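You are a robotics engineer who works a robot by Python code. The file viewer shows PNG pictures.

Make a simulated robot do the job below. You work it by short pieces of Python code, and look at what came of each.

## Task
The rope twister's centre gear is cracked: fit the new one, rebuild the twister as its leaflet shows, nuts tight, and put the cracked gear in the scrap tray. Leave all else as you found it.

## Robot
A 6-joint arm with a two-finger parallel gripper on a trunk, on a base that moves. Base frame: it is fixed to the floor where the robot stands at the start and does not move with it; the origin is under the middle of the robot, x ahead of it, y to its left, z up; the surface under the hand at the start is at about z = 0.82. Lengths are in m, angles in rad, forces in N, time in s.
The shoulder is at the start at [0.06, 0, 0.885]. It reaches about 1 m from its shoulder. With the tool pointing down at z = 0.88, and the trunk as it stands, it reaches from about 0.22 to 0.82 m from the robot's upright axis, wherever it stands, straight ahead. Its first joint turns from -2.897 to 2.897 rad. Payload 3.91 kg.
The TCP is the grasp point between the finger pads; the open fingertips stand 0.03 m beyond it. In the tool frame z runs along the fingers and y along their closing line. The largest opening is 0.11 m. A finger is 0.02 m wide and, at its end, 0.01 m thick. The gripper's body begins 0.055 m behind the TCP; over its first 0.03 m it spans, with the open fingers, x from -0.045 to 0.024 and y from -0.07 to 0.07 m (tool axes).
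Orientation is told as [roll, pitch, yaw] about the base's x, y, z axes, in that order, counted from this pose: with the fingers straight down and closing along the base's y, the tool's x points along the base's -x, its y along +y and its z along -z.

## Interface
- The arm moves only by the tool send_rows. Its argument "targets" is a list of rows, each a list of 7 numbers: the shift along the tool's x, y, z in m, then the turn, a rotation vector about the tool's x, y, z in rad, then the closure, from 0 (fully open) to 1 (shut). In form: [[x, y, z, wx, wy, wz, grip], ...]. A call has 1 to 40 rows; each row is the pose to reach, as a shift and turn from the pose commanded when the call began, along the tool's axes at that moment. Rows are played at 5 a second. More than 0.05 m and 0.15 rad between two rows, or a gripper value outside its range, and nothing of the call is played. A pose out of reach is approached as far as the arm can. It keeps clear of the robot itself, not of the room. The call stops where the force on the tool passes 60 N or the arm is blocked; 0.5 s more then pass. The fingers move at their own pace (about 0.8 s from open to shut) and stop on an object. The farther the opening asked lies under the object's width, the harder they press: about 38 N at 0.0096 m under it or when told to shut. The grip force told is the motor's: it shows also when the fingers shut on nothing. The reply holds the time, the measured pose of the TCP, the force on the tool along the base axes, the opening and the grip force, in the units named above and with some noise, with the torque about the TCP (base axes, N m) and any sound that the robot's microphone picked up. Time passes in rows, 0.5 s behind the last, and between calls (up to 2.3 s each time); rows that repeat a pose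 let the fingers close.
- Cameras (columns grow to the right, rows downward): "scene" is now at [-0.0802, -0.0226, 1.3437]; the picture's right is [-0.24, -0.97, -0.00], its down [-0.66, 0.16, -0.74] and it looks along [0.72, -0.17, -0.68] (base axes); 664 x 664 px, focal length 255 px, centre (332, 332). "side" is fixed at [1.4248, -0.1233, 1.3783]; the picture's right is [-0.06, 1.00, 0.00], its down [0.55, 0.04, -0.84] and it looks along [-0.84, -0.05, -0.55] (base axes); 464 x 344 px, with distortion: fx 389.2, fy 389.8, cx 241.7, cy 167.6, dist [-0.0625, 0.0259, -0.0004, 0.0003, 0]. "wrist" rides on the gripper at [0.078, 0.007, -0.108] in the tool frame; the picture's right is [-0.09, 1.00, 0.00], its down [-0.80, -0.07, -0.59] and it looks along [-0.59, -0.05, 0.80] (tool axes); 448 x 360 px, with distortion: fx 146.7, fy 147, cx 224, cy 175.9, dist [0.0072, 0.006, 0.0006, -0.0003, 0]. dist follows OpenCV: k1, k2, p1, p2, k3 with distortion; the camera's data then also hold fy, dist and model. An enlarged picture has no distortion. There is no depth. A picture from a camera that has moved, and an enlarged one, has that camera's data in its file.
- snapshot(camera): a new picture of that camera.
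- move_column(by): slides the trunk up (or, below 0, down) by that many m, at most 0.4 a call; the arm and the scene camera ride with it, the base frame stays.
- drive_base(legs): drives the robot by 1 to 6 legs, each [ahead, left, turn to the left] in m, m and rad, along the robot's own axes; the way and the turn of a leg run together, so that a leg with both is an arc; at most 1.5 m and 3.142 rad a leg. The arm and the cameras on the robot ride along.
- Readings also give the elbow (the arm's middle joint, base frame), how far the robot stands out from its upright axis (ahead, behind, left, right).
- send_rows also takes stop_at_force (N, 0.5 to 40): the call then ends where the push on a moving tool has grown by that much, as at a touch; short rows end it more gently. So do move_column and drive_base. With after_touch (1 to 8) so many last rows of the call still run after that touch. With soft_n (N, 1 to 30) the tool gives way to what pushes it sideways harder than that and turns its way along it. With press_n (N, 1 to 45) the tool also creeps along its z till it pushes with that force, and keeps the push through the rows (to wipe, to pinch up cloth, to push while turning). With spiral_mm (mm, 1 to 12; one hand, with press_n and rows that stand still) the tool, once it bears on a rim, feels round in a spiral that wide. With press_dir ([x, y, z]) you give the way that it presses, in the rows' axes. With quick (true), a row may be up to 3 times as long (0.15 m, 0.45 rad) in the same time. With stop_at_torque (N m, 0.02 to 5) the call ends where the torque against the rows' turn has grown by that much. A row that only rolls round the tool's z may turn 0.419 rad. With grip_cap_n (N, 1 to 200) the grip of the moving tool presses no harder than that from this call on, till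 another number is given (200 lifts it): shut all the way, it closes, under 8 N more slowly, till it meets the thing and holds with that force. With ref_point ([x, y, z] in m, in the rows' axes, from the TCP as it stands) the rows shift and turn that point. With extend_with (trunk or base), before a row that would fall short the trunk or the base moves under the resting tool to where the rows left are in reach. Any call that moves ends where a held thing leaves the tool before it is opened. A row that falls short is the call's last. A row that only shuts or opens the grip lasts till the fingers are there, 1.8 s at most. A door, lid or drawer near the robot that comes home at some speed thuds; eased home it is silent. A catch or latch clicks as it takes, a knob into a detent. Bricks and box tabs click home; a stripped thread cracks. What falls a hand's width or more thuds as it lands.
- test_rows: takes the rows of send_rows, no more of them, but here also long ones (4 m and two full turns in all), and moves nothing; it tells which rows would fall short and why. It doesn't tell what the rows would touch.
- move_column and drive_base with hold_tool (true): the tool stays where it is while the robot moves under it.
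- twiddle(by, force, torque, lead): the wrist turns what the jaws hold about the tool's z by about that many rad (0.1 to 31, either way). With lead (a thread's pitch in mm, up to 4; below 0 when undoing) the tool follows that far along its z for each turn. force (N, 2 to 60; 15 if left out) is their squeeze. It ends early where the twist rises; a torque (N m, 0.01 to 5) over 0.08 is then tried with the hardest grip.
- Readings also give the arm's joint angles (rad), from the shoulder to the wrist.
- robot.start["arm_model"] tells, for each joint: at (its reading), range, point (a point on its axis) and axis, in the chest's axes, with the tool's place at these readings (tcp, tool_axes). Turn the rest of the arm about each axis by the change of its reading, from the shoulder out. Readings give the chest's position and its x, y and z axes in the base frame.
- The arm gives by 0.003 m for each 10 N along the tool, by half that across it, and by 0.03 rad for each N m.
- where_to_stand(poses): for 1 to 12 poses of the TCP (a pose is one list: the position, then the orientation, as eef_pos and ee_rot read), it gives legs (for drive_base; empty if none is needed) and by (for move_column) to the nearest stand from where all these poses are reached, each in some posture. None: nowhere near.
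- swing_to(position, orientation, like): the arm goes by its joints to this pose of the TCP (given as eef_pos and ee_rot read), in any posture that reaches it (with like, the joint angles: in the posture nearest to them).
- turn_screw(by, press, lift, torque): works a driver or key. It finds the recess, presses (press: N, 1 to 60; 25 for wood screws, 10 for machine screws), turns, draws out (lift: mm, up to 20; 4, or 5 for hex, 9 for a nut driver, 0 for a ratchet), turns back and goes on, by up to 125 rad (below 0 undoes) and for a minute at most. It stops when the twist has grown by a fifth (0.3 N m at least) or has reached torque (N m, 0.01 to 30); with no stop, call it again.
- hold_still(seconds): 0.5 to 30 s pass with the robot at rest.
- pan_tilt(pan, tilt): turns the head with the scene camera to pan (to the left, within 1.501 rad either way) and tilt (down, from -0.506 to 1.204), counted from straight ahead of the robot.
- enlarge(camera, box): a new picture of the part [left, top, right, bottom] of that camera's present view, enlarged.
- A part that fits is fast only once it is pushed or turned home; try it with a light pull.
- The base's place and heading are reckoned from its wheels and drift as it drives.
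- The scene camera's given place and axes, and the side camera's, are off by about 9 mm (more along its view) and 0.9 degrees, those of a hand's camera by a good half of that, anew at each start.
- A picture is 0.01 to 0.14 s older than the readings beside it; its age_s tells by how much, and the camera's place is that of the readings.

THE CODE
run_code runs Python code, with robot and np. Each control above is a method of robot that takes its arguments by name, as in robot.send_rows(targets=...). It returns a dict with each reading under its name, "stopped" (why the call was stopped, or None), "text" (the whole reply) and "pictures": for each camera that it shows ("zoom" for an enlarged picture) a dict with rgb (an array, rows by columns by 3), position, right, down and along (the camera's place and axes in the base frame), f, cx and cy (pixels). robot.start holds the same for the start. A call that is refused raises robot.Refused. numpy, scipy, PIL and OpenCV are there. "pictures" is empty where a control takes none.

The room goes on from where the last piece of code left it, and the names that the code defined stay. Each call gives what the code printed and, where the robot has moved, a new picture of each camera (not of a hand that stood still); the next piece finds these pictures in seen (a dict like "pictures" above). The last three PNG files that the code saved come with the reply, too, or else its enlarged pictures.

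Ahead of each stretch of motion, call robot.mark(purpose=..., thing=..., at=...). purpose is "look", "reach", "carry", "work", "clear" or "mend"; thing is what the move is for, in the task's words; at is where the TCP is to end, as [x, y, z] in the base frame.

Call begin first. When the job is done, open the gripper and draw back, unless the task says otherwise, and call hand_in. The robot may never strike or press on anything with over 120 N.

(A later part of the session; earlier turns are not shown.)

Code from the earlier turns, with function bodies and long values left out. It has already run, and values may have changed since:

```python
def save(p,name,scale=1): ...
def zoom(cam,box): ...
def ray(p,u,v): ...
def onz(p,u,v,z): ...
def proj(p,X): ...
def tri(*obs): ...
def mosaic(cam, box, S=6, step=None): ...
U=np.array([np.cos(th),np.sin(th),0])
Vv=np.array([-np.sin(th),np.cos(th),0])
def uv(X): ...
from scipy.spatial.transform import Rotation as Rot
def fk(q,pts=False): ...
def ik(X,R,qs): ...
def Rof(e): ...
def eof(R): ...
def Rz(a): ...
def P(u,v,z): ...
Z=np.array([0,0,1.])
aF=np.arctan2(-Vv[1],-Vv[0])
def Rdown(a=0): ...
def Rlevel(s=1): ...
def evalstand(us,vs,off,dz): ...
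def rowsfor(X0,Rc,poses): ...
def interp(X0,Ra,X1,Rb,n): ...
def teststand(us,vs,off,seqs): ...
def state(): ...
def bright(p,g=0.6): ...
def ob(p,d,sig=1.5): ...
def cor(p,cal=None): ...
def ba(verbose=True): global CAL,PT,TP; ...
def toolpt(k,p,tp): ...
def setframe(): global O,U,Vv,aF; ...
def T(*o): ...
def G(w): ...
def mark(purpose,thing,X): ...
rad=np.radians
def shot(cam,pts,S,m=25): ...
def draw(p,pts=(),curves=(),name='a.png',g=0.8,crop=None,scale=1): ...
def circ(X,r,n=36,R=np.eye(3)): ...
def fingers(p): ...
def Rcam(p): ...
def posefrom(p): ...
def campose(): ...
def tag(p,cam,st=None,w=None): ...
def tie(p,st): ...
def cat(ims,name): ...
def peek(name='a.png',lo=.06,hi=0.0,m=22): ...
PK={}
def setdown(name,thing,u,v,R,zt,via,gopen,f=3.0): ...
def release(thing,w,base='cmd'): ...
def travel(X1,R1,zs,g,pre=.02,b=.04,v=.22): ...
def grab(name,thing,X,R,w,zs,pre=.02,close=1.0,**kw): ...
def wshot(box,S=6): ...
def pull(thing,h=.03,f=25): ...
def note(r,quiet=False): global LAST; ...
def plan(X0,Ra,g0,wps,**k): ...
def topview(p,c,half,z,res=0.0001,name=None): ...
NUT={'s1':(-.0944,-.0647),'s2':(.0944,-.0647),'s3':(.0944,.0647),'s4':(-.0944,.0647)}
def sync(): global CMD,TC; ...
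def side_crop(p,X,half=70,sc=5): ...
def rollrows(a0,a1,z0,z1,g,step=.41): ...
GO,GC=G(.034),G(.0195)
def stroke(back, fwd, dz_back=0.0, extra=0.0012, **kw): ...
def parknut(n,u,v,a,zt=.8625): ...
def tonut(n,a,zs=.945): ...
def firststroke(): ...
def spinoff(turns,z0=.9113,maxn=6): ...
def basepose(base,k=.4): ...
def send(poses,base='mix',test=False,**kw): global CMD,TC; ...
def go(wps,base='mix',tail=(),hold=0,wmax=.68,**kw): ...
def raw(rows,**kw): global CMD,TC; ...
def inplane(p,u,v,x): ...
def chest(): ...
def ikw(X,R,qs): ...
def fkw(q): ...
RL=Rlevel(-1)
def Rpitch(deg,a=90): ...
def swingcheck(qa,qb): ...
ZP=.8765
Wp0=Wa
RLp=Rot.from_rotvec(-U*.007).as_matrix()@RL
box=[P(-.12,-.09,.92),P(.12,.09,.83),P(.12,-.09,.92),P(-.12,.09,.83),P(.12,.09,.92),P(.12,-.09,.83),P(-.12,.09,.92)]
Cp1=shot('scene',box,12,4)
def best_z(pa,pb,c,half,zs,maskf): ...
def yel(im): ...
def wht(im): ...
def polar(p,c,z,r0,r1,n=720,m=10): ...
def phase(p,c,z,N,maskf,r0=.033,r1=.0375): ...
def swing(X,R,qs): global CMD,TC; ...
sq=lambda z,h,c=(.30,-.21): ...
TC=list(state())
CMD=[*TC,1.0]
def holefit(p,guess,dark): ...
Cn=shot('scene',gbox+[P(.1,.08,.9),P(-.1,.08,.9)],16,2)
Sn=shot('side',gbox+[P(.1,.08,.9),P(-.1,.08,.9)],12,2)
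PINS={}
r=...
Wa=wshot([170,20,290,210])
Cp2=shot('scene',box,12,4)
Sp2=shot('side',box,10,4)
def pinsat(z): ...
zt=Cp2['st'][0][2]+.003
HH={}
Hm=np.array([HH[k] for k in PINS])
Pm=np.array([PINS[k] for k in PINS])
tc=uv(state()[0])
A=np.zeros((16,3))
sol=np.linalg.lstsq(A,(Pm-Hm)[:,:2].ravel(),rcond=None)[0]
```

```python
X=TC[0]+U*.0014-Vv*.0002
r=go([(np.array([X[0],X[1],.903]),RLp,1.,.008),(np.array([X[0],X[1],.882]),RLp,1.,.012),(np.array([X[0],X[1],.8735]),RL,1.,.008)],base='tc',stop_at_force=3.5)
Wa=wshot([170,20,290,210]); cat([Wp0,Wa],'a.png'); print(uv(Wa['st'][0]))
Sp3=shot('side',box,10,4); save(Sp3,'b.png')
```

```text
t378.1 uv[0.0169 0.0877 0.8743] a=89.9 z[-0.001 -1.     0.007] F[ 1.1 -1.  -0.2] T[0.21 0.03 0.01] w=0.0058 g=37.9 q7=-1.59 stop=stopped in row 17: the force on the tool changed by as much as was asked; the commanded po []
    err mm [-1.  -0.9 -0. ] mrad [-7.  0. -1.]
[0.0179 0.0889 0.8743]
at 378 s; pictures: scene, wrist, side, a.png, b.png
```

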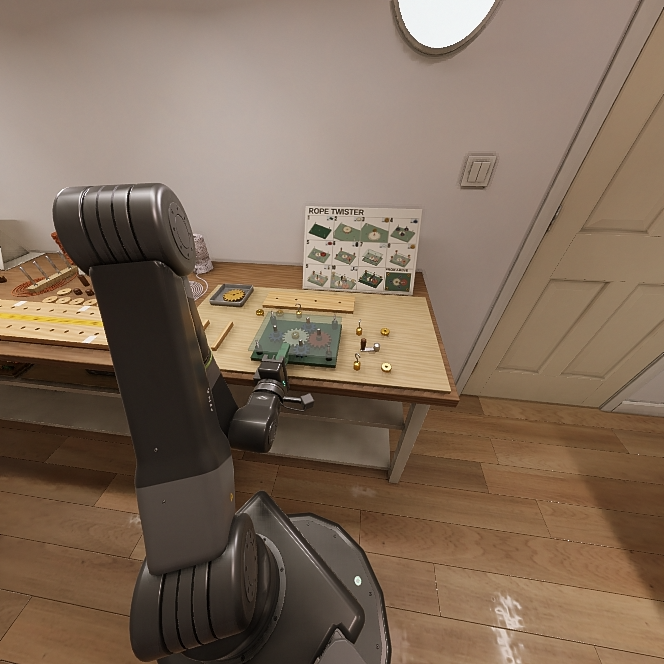

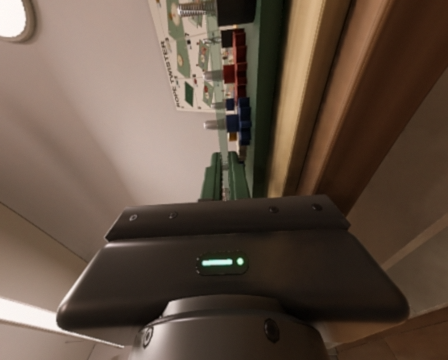

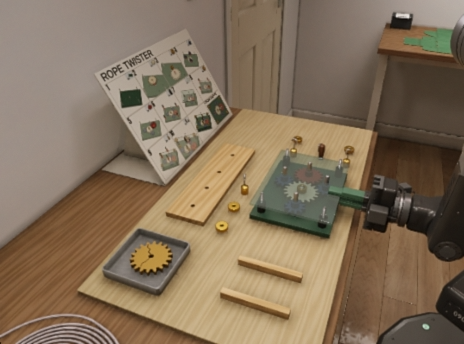

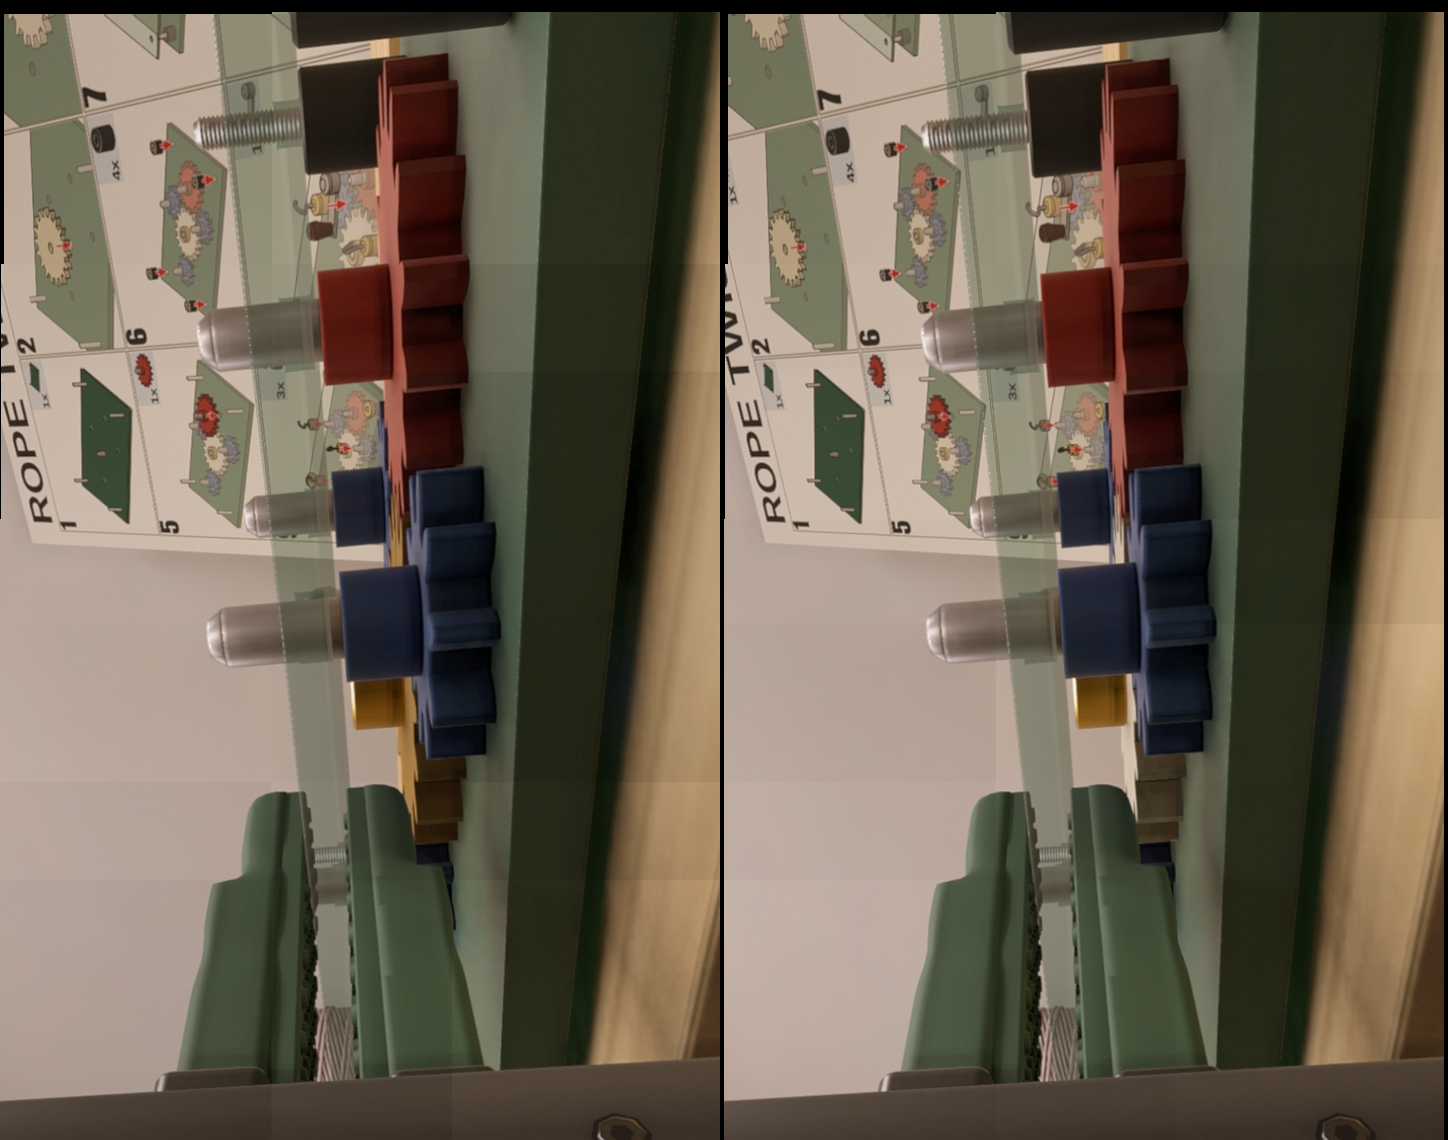

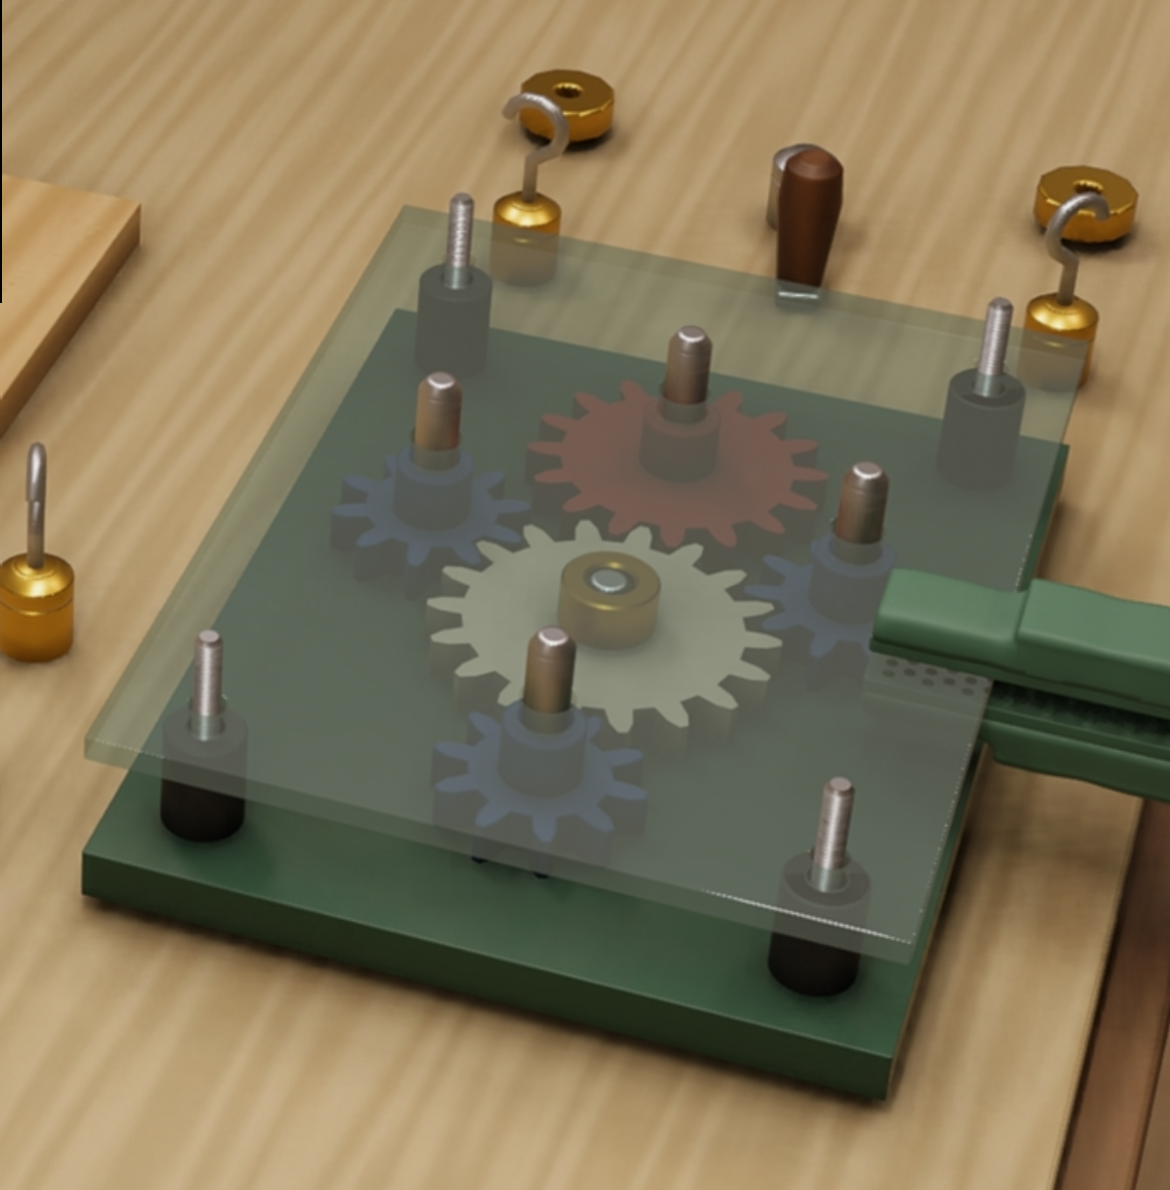

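```python
mark('clear','clear plate',P(.018,.135,.96))
send([(TC[0],RL,G(.016))],'tc')
go([(P(.0175,.135,.876),RL,CMD[2],.06,.008),(P(.018,.137,.96),RL,G(.04),.18)])
Xk=PK['s2'][0].copy(); Xk[2]=.8658; Rk=Rdown(rad(91.9))
mark('reach','nut',Xk)
swing(P(.06,0,1.02),Rpitch(30),[0.6868,0.2408,0,1.5531,-0.1906,0.8495,-1.1925])
go([(P(.0976,-.1273,.955),Rk,CMD[2],.2,.04),(Xk+Z*.018,Rk,CMD[2],.12)])
Wk=wshot([190,115,260,205])
def nutpos(p,c,z):
    g=proj(cor(p),P(c[0],c[1],z)); return g
draw(Wk,[P(*uv(Xk)[:2],.8455)],curves=[circ(P(*uv(Xk)[:2],.8455),.013,12)],name='a.png',scale=2)
print(uv(Wk['st'][0]))
```

```text
t378.9 uv[0.0169 0.0893 0.875 ] a=89.9 z[-0.002 -1.     0.002] F[-0.8 -1.2  0.7] T[ 0.03 -0.01 -0.01] w=0.0156 g=0.0 q7=-1.592 stop= ['mean force: [0.19, -0.41, -0.09]']
    err mm [-1.1  0.7  0.7] mrad [-2.  0. -2.]
t381.6 uv[0.0173 0.1373 0.9618] a=89.9 z[-0.001 -1.     0.001] F[0.4 0.  0.1] T[-0.01  0.02  0.01] w=0.0398 g=0.1 q7=-1.794 stop= []
    err mm [-0.7  0.3  1.8] mrad [-1.  2. -1.]
dip 0.9456 8.048119624044088e-10
t385.0 uv[ 0.0602 -0.0004  1.0203] a=90.1 z[ 0.004 -0.502 -0.865] F[-0.3 -0.1  0.1] T[-0.02  0.02  0.01] w=0.0398 g=0.1 q7=-1.194 stop= []
[0.689, 0.244, 0.0, 1.552, -0.187, 0.843, -1.194]
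t387.7 uv[ 0.0971 -0.1268  0.8837] a=91.7 z[-0.003 -0.    -1.   ] F[0.1 0.1 0.3] T[-0.01 -0.03  0.  ] w=0.0398 g=0.0 q7=-1.356 stop= []
    err mm [-0.5  0.5 -0.1] mrad [-0.  3. -4.]
[ 0.0984 -0.1264  0.8838]
at 388 s; pictures: scene, wrist, side, a.png
```

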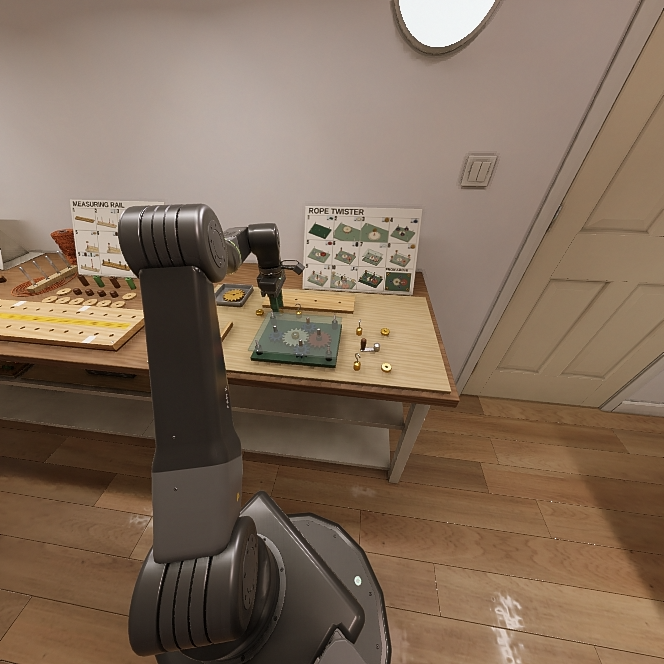

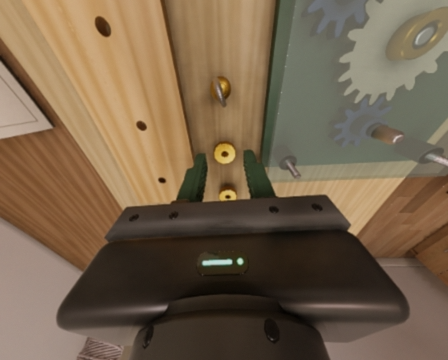

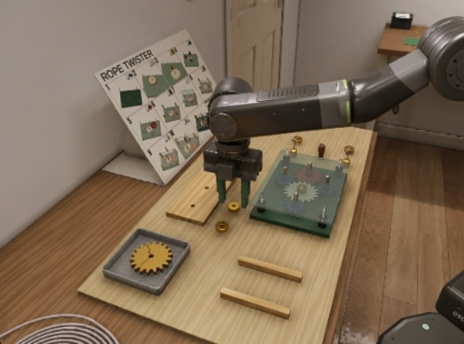

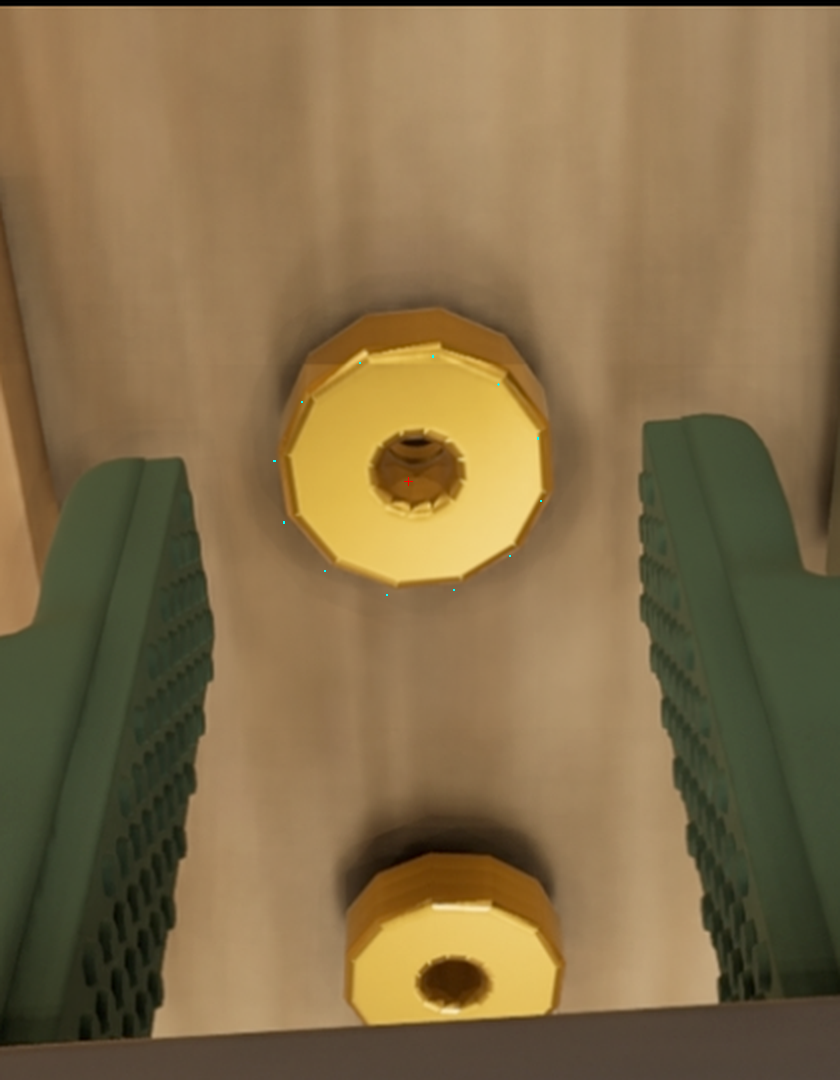

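```python
Xn=onz(cor(Wk),209,236.5,.8447); print(uv(Xn))
Xk=np.array([Xn[0],Xn[1],.8658])+ (state()[0]-Wk['st'][0])*np.array([.5,.5,0])
go([(Xk,Rk,CMD[2],.04)],tail=[GC],hold=1)
Wk1=wshot([190,125,260,205])
def aforq7(X,q7):
    q,e=ikw(X,Rdown(rad(90)),[.8,.5,0,1.3,0,1.3,-1.4]); return rad(90)+(q[6]-q7)
def overstud(n,zs=.948):
    X=P(*NUT[n],.936); a=aforq7(X,-2.88); Rn=Rdown(a); X0,Ra=TC
    mark('carry','nut',P(*NUT[n],.9155))
    mid=Rot.from_rotvec(Rot.from_matrix(Rn@Ra.T).as_rotvec()*.4).as_matrix()@Ra
    return go([(np.array([X0[0],X0[1],X0[2]+.012]),Ra,CMD[2],.08,.005),(np.array([X0[0],X0[1],zs]),mid,CMD[2],.18,.02),(P(*NUT[n],zs),Rn,CMD[2],.2,.008),(X,Rn,CMD[2],.06)])
overstud('s2')
Wk2=wshot([190,125,260,205]); Ca,Sa=peek('b.png',lo=.06); print(uv(Ca['st'][0]))
X,R=Wk2['st']; draw(Wk2,[X+R[:,2]*.0213,P(*PINS['s2'])],name='a.png',scale=2)
```

```text
[ 0.0972 -0.1264  0.8447]
t389.3 uv[ 0.097  -0.1267  0.8675] a=92.2 z[-0.001  0.002 -1.   ] F[0.3 0.3 0.3] T[0.   0.   0.01] w=0.0256 g=22.3 q7=-1.365 stop= ['mean force: [-0.27, 0.07, 0.54]']
    err mm [ 0.4 -0.1  1.7] mrad [2. 1. 5.]
t392.7 uv[ 0.0941 -0.0647  0.9363] a=180.0 z[-0.001  0.002 -1.   ] F[-0.9  0.6 -0.5] T[-0.   -0.02  0.01] w=0.0256 g=22.1 q7=-2.878 stop= []
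    err mm [-0.3  0.   0.3] mrad [ 2.  1. -1.]
[ 0.0941 -0.0647  0.9348]
at 393 s; pictures: scene, wrist, side, b.png, a.png
```

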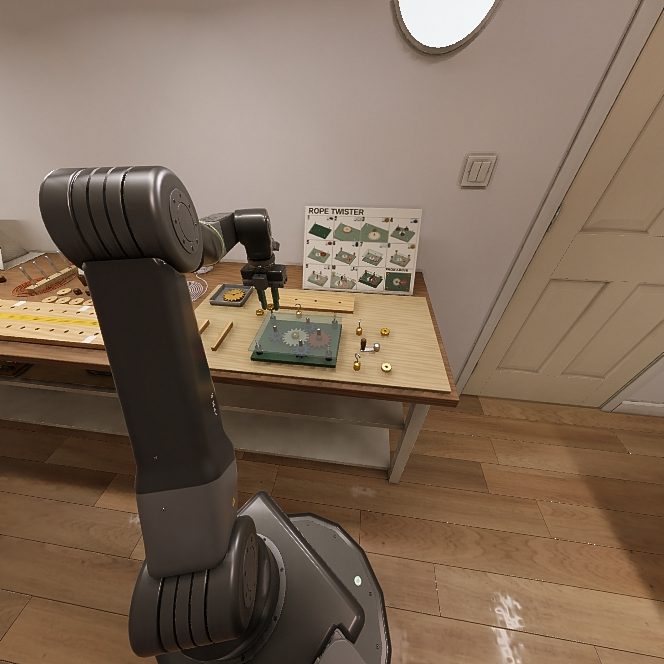

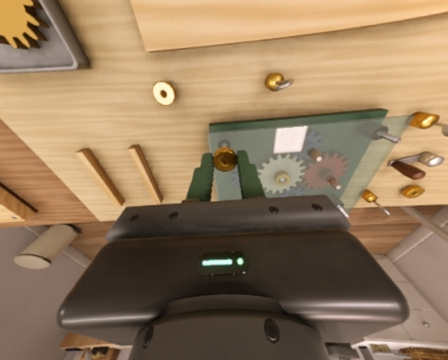

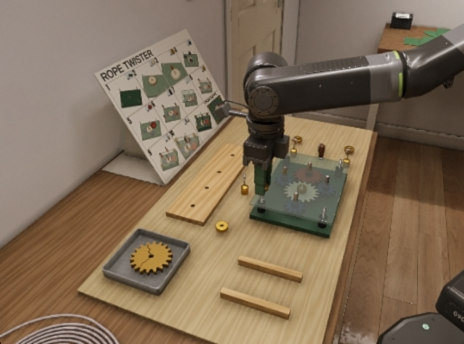

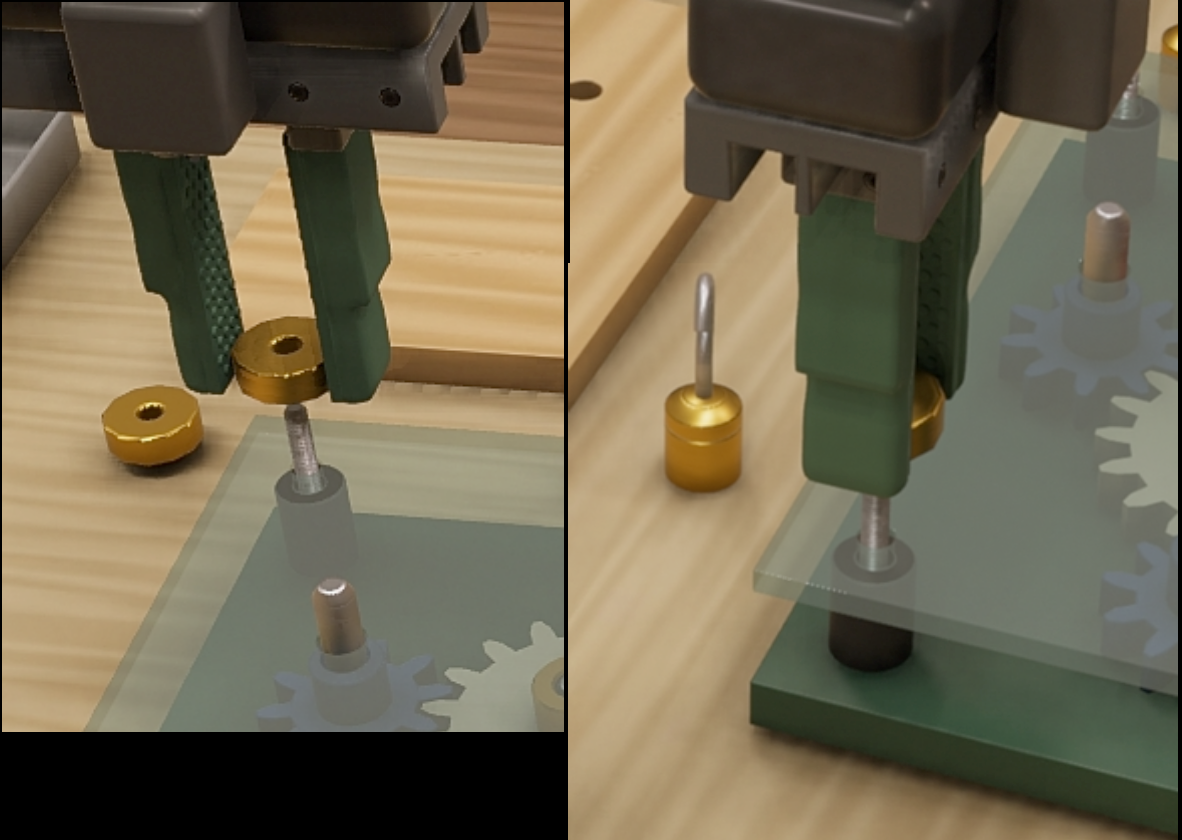

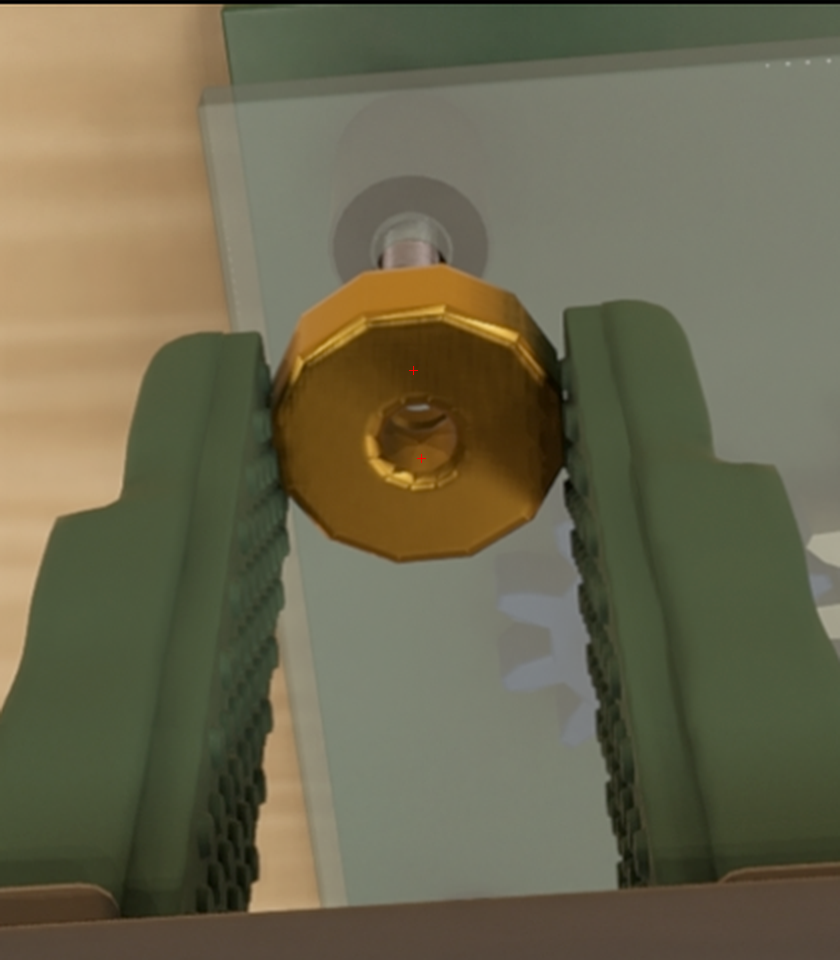

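```python
Xh,e=T((Wk2,209,220.5),(Ca,286.5,344)); print(Xh,e,Wk2['st'][1].T@(P(*Xh)-Wk2['st'][0]))
d=PINS['s2'][:2]-Xh[:2]; print(d)
X=TC[0]+.7*(U*d[0]+Vv*d[1])
r=go([(np.array([X[0],X[1],.931]),TC[1],CMD[2],.012),(np.array([X[0],X[1],.911]),TC[1],CMD[2],.012)],base='tc',stop_at_force=5)
Wk3=wshot([190,125,260,205]); Ca,Sa=peek('b.png',lo=.04); print(uv(Ca['st'][0])); save(Wk3,'a.png',2)
```

```text
[ 0.0944 -0.0665  0.9138] [0.0002, 0.0002] [ 0.0019 -0.0003  0.021 ]
[0.0003 0.0022]
t395.3 uv[ 0.095  -0.0628  0.9163] a=180.0 z[-0.    -0.001 -1.   ] F[-0.1 -3.2  0.5] T[-0.11 -0.02  0.02] w=0.0256 g=21.9 q7=-2.875 stop=stopped in row 10: the force on the tool changed by as much as was asked; the commanded po []
    err mm [0.4 0.6 0. ] mrad [-1.  0. -1.]
[ 0.0953 -0.0643  0.9164]
at 395 s; pictures: scene, wrist, side, b.png, a.png
```

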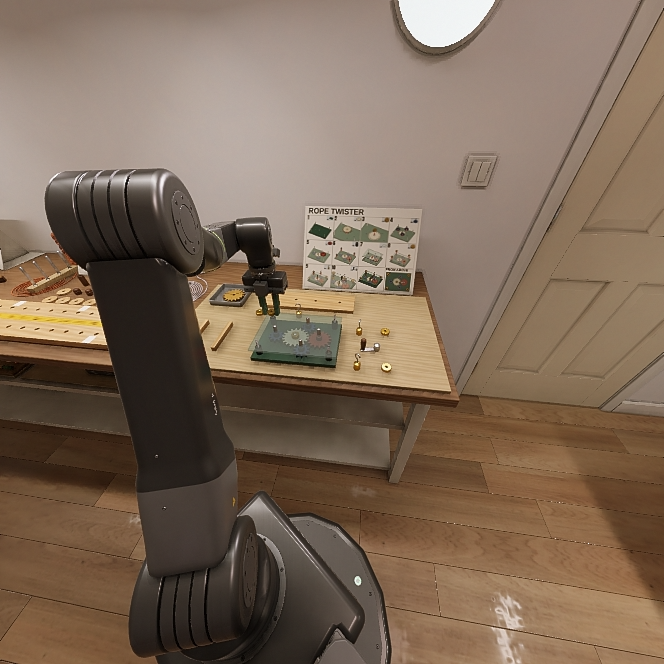

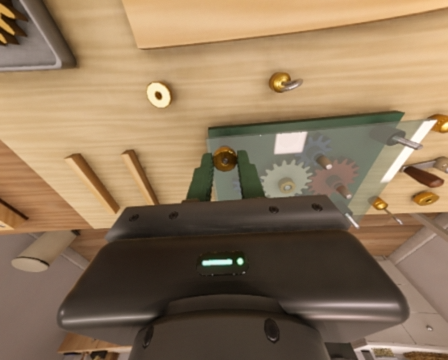

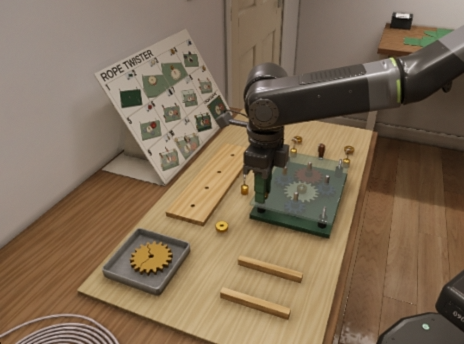

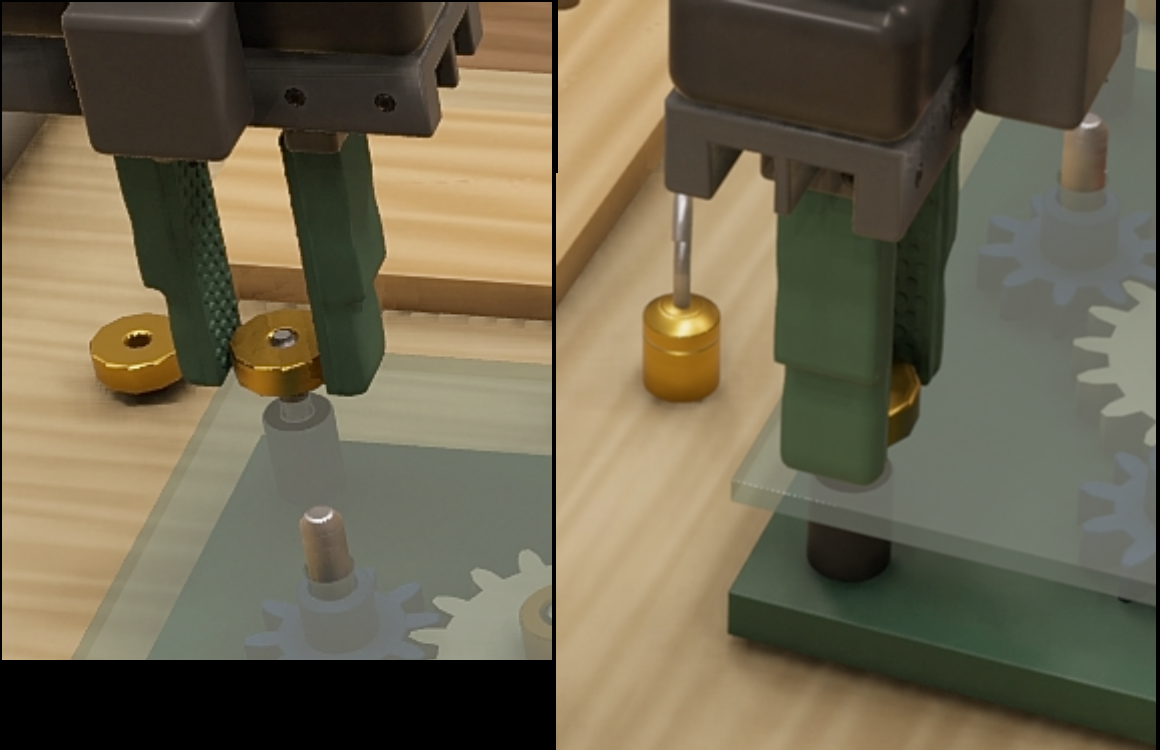

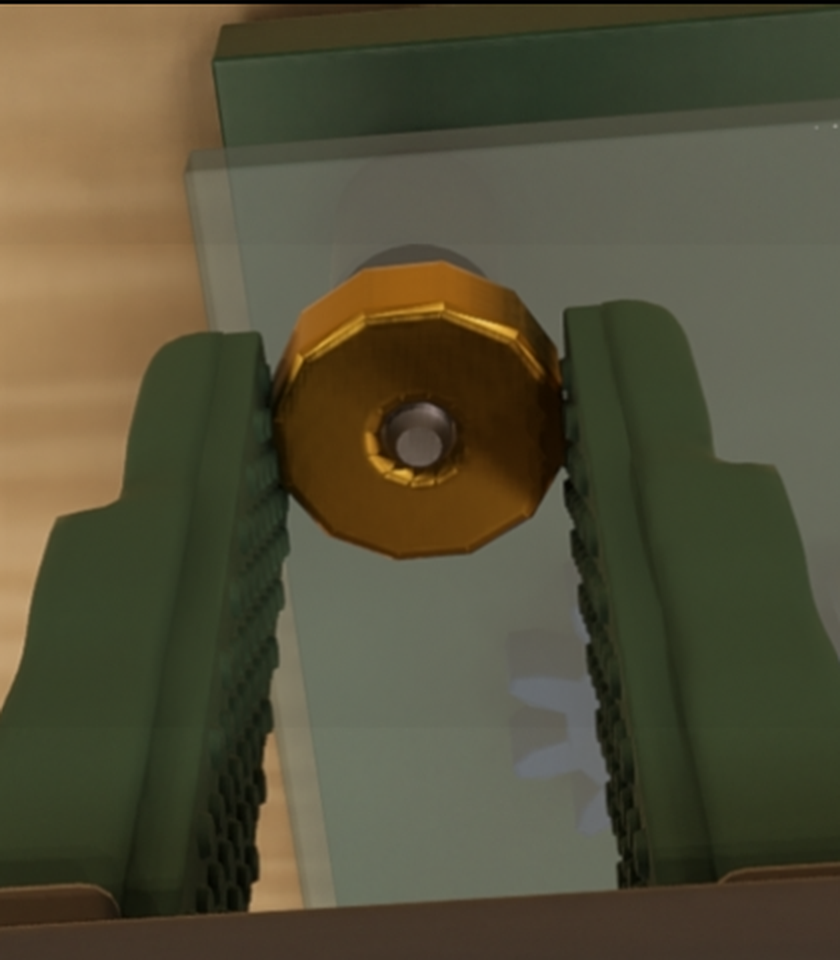

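```python
def startstroke(ecc,press=.001,tot=rad(330)):
    global TC,CMD
    mark('work','nut',TC[0])
    ref=[float(ecc),0.,0.]
    for step in(.3,.149):
        t=tot if step>.2 else rad(300)
        rows=[[0,0,press,0,0,0,GC]]+rollrows(0,t,press,press+t/6.283*.001,GC,step=step)
        try: r=robot.send_rows(targets=rows,ref_point=ref,stop_at_torque=.2); break
        except robot.Refused as e: print('refused',e)
    note(r); row=np.array(rows[-1]); c=TC[0]+TC[1]@np.array(ref)+TC[1]@row[:3]; Rn=TC[1]@Rot.from_rotvec(row[3:6]).as_matrix()
    TC=[c-Rn@np.array(ref),Rn]
    if r['stopped']: TC=list(state())
    CMD=[*TC,GC]; return r,t
r,t=startstroke(.0019)
Wk4=wshot([190,125,260,205]); Ca,Sa=peek('b.png',lo=.04); print(uv(Ca['st'][0])); cat([Wk3,Wk4],'a.png')
```

```text
t400.3 uv[ 0.0934 -0.0638  0.9159] a=-150.1 z[ 0.    -0.001 -1.   ] F[ 1.5 -2.8  3. ] T[-0.06  0.02  0.03] w=0.0256 g=22.4 q7=2.885 stop= []
[ 0.0946 -0.0643  0.9153]
at 400 s; pictures: scene, wrist, side, b.png, a.png
```

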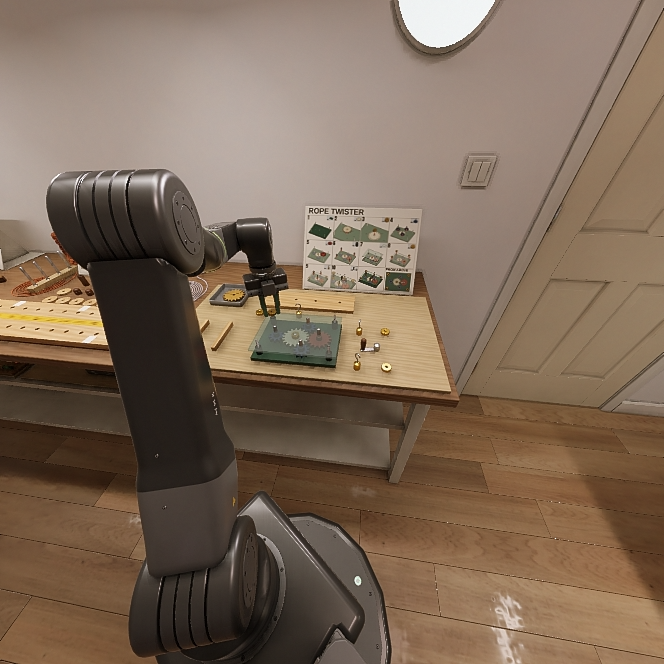

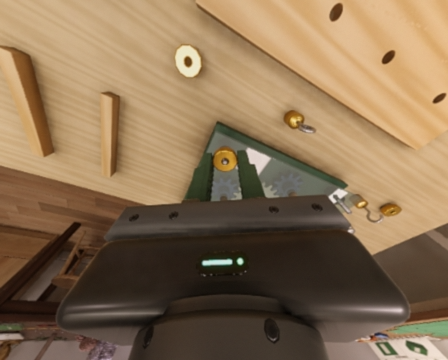

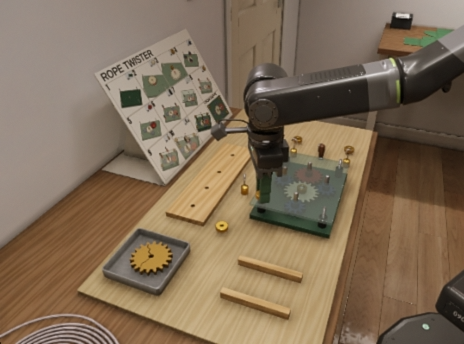

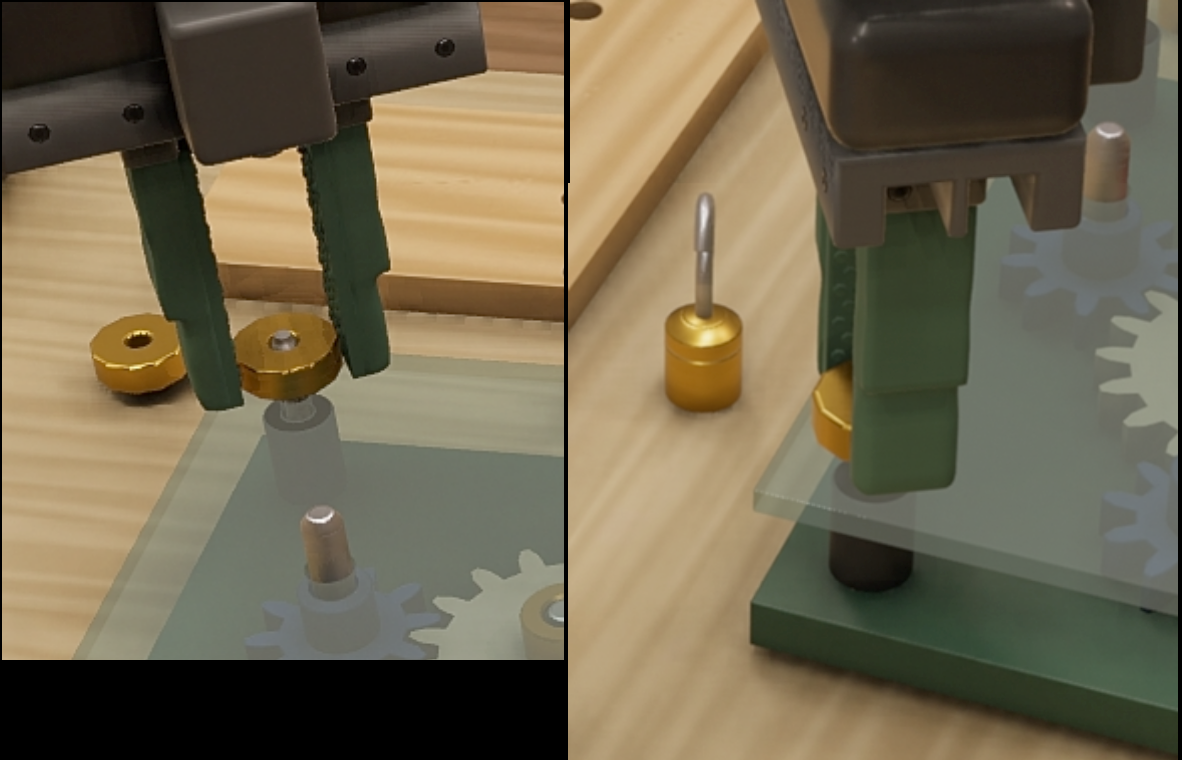

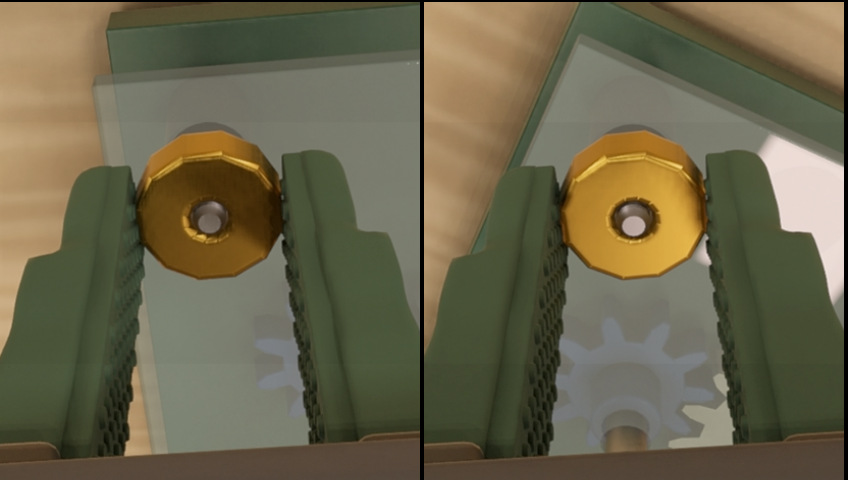

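```python
ZS=.9156
def backclose(n,turns,back=rad(330),g=GC,fwd=0,center=None):
    X0,Rc=basepose('mix',.3); tgt=P(*(center if center is not None else NUT[n]),ZS-min(turns,4.1)*.001); d=Rc.T@(tgt-X0)
    tilt=Rot.from_matrix(Rc.T@Rdown(eof(Rc)[2]-aF)).as_rotvec()
    rows=[[0,0,0,0,0,0,GO]]
    rr=rollrows(-.12,-back,0,0,GO)
    rows+=[[float(d[0]),float(d[1]),float(d[2]),0,0,-.12,GO]]+[[float(d[0]),float(d[1]),float(d[2]),0,0,w[5],GO] for w in rr]
    rows+=[rows[-1][:6]+[g]]
    if fwd:
        rows+=[[float(d[0]),float(d[1]),w[2],0,0,w[5],g] for w in rollrows(-back,-back+fwd,d[2],d[2]+fwd/6.283*.001,g)]
    global TC; TC=[X0,Rc]
    return raw(rows)
def rundown(n,turns,k=3):
    for i in range(k):
        r=backclose(n,turns,fwd=rad(330)); turns+=330/360
        if r['stopped'] or abs(r['torque'][2])>.15 or not .023<r['width']<.028: break
    return turns
turns=rundown('s2',330/360); print(turns)
Wk5=wshot([190,125,260,205]); Ca,Sa=peek('b.png',lo=.04); print(uv(Ca['st'][0])); cat([Wk4,Wk5],'a.png')
```

```text
t409.2 uv[ 0.0949 -0.0647  0.9138] a=-150.1 z[-0.    -0.004 -1.   ] F[ 0.  -2.8  2.5] T[-0.    0.01  0.02] w=0.0256 g=23.0 q7=2.883 stop= []
t417.6 uv[ 0.0936 -0.0633  0.9138] a=-149.9 z[-0.003 -0.001 -1.   ] F[ 0.2 -3.1  1.9] T[-0.01 -0.    0.  ] w=0.0259 g=24.1 q7=2.882 stop= []
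t426.0 uv[ 0.0942 -0.0655  0.9114] a=-150.1 z[-0.002  0.002 -1.   ] F[ 0.3 -2.9 -0.3] T[-0.05 -0.04  0.02] w=0.0259 g=22.4 q7=2.887 stop= []
3.6666666666666665
[ 0.0943 -0.0655  0.9117]
at 426 s; pictures: scene, wrist, side, b.png, a.png
```

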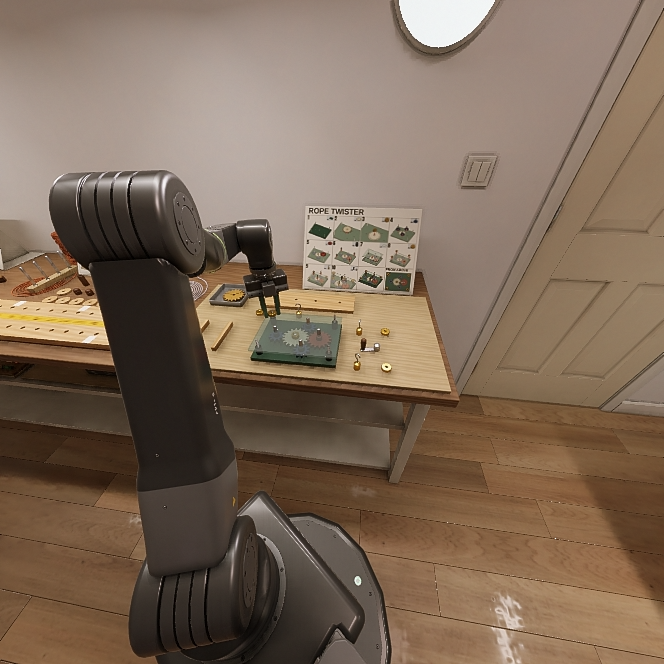

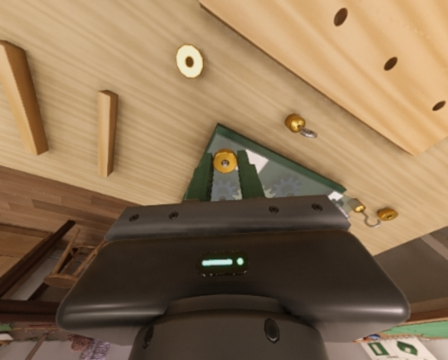

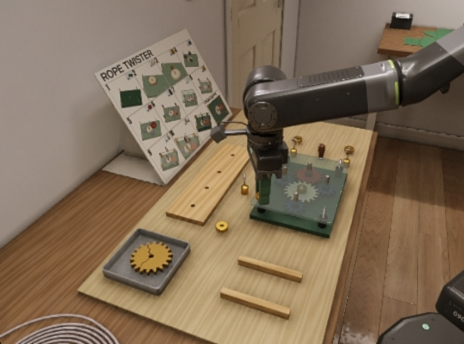

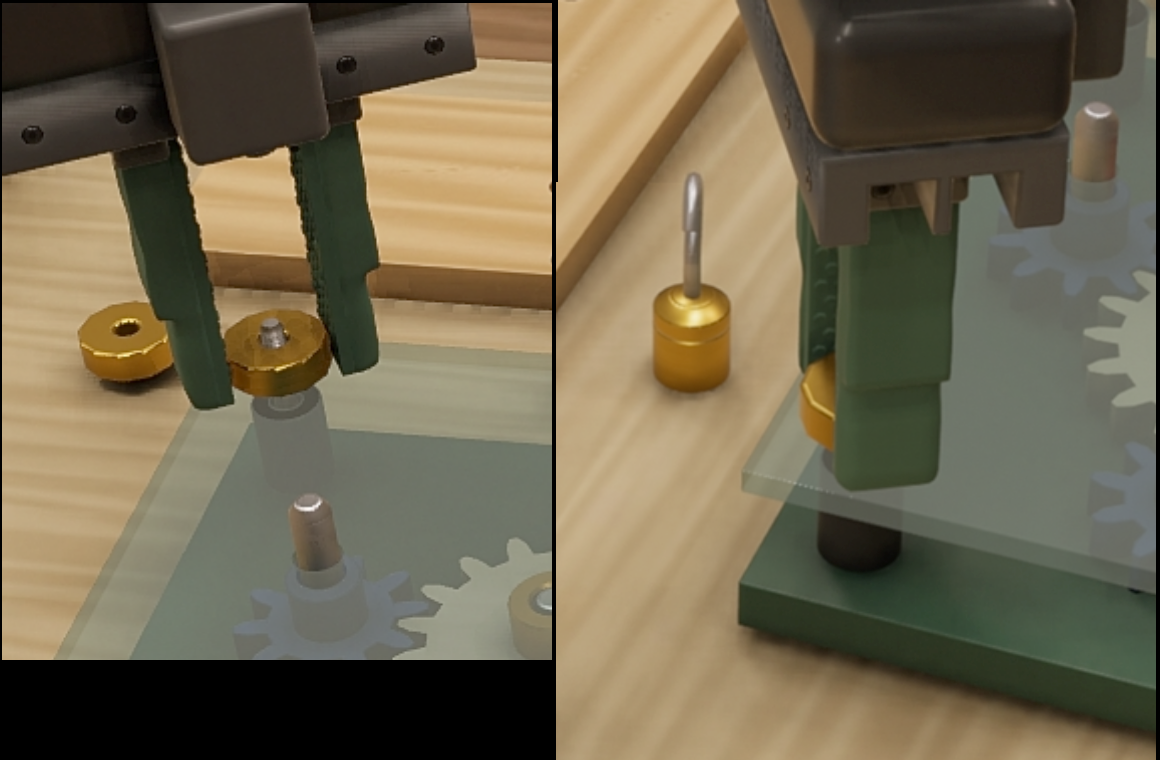

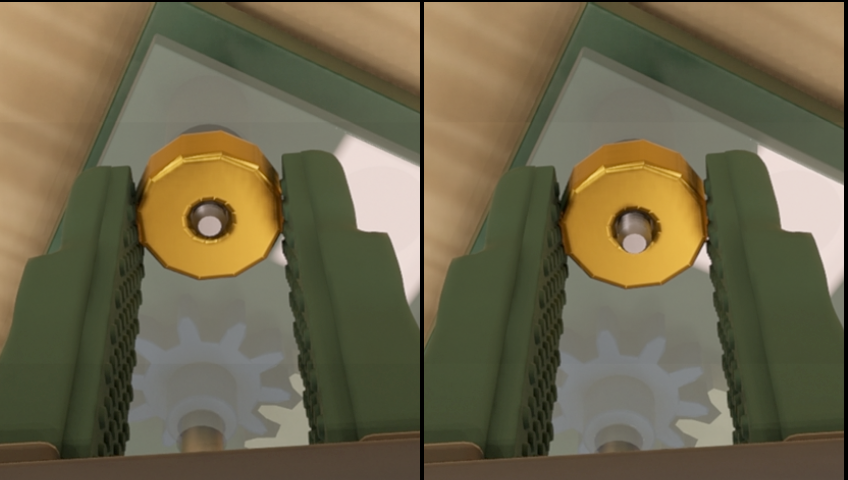

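```python
r=backclose('s2',turns,g=1.0); q7a=r['joint angles'][6]
def tighten(maxang=3.6,step=.09,tq=.35):
    n=int(maxang/step); rows=[[0,0,float(min(step*(i+1)/6.283*.001,.0004)),0,0,float(step*(i+1)),1.] for i in range(n)]
    return raw(rows,stop_at_torque=tq)
r=tighten(); print('turned',r['joint angles'][6]-q7a,(r['joint angles'][6]-q7a)/6.283+turns); print(r['text'])
Wk6=wshot([190,125,260,205]); Ca,Sa=peek('b.png',lo=.04); cat([Wk5,Wk6],'a.png')
```

```text
t431.0 uv[ 0.0943 -0.0638  0.9125] a=-179.8 z[-0.002 -0.005 -1.   ] F[-0.2  0.   0.3] T[0.01 0.01 0.03] w=0.0254 g=37.9 q7=-2.876 stop= []
t438.9 uv[ 0.0941 -0.0642  0.9121] a=15.7 z[-0.002  0.003 -1.   ] F[-0.6  0.  -0.5] T[-0.01  0.05 -0.19] w=0.0254 g=37.6 q7=-0.009 stop=stopped in row 33: the torque grew by the amount asked; the commanded pose is now the meas []
turned 2.867 4.122977346278317
time_s: 438.9
eef_pos: [0.7878, -0.1241, 0.9121]
ee_rot: [-0.001, 0.003, -1.6]
force: [-0.6, 0.2, -0.5]
torque: [0.0, 0.05, -0.19]
width: 0.0254
grasp_force: 37.6
joint angles: [0.71, 0.679, 0.0, 1.129, -0.002, 1.333, -0.009]
elbow: [0.8666, 0.2137, 1.249]
joints allow a turn about the tool's z of: [2.967, -2.967]
trunk travel left (down, up): [-0.3, 0.24]
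robot x, y, heading: [0.8355, 0.489, -0.901]
stands out: [0.545, 0.28, 0.28, 0.48]
chest position: [0.8389, 0.4904, 0.8848]
chest axes: [[0.6227, -0.7824, -0.0009], [0.7824, 0.6227, 0.0013], [-0.0005, -0.0015, 1.0]]
head pan, tilt: [-0.85, 0.702]
stopped in row 33: the torque grew by the amount asked; the commanded pose is now the measured one
at 439 s; pictures: scene, wrist, side, b.png, a.png
```

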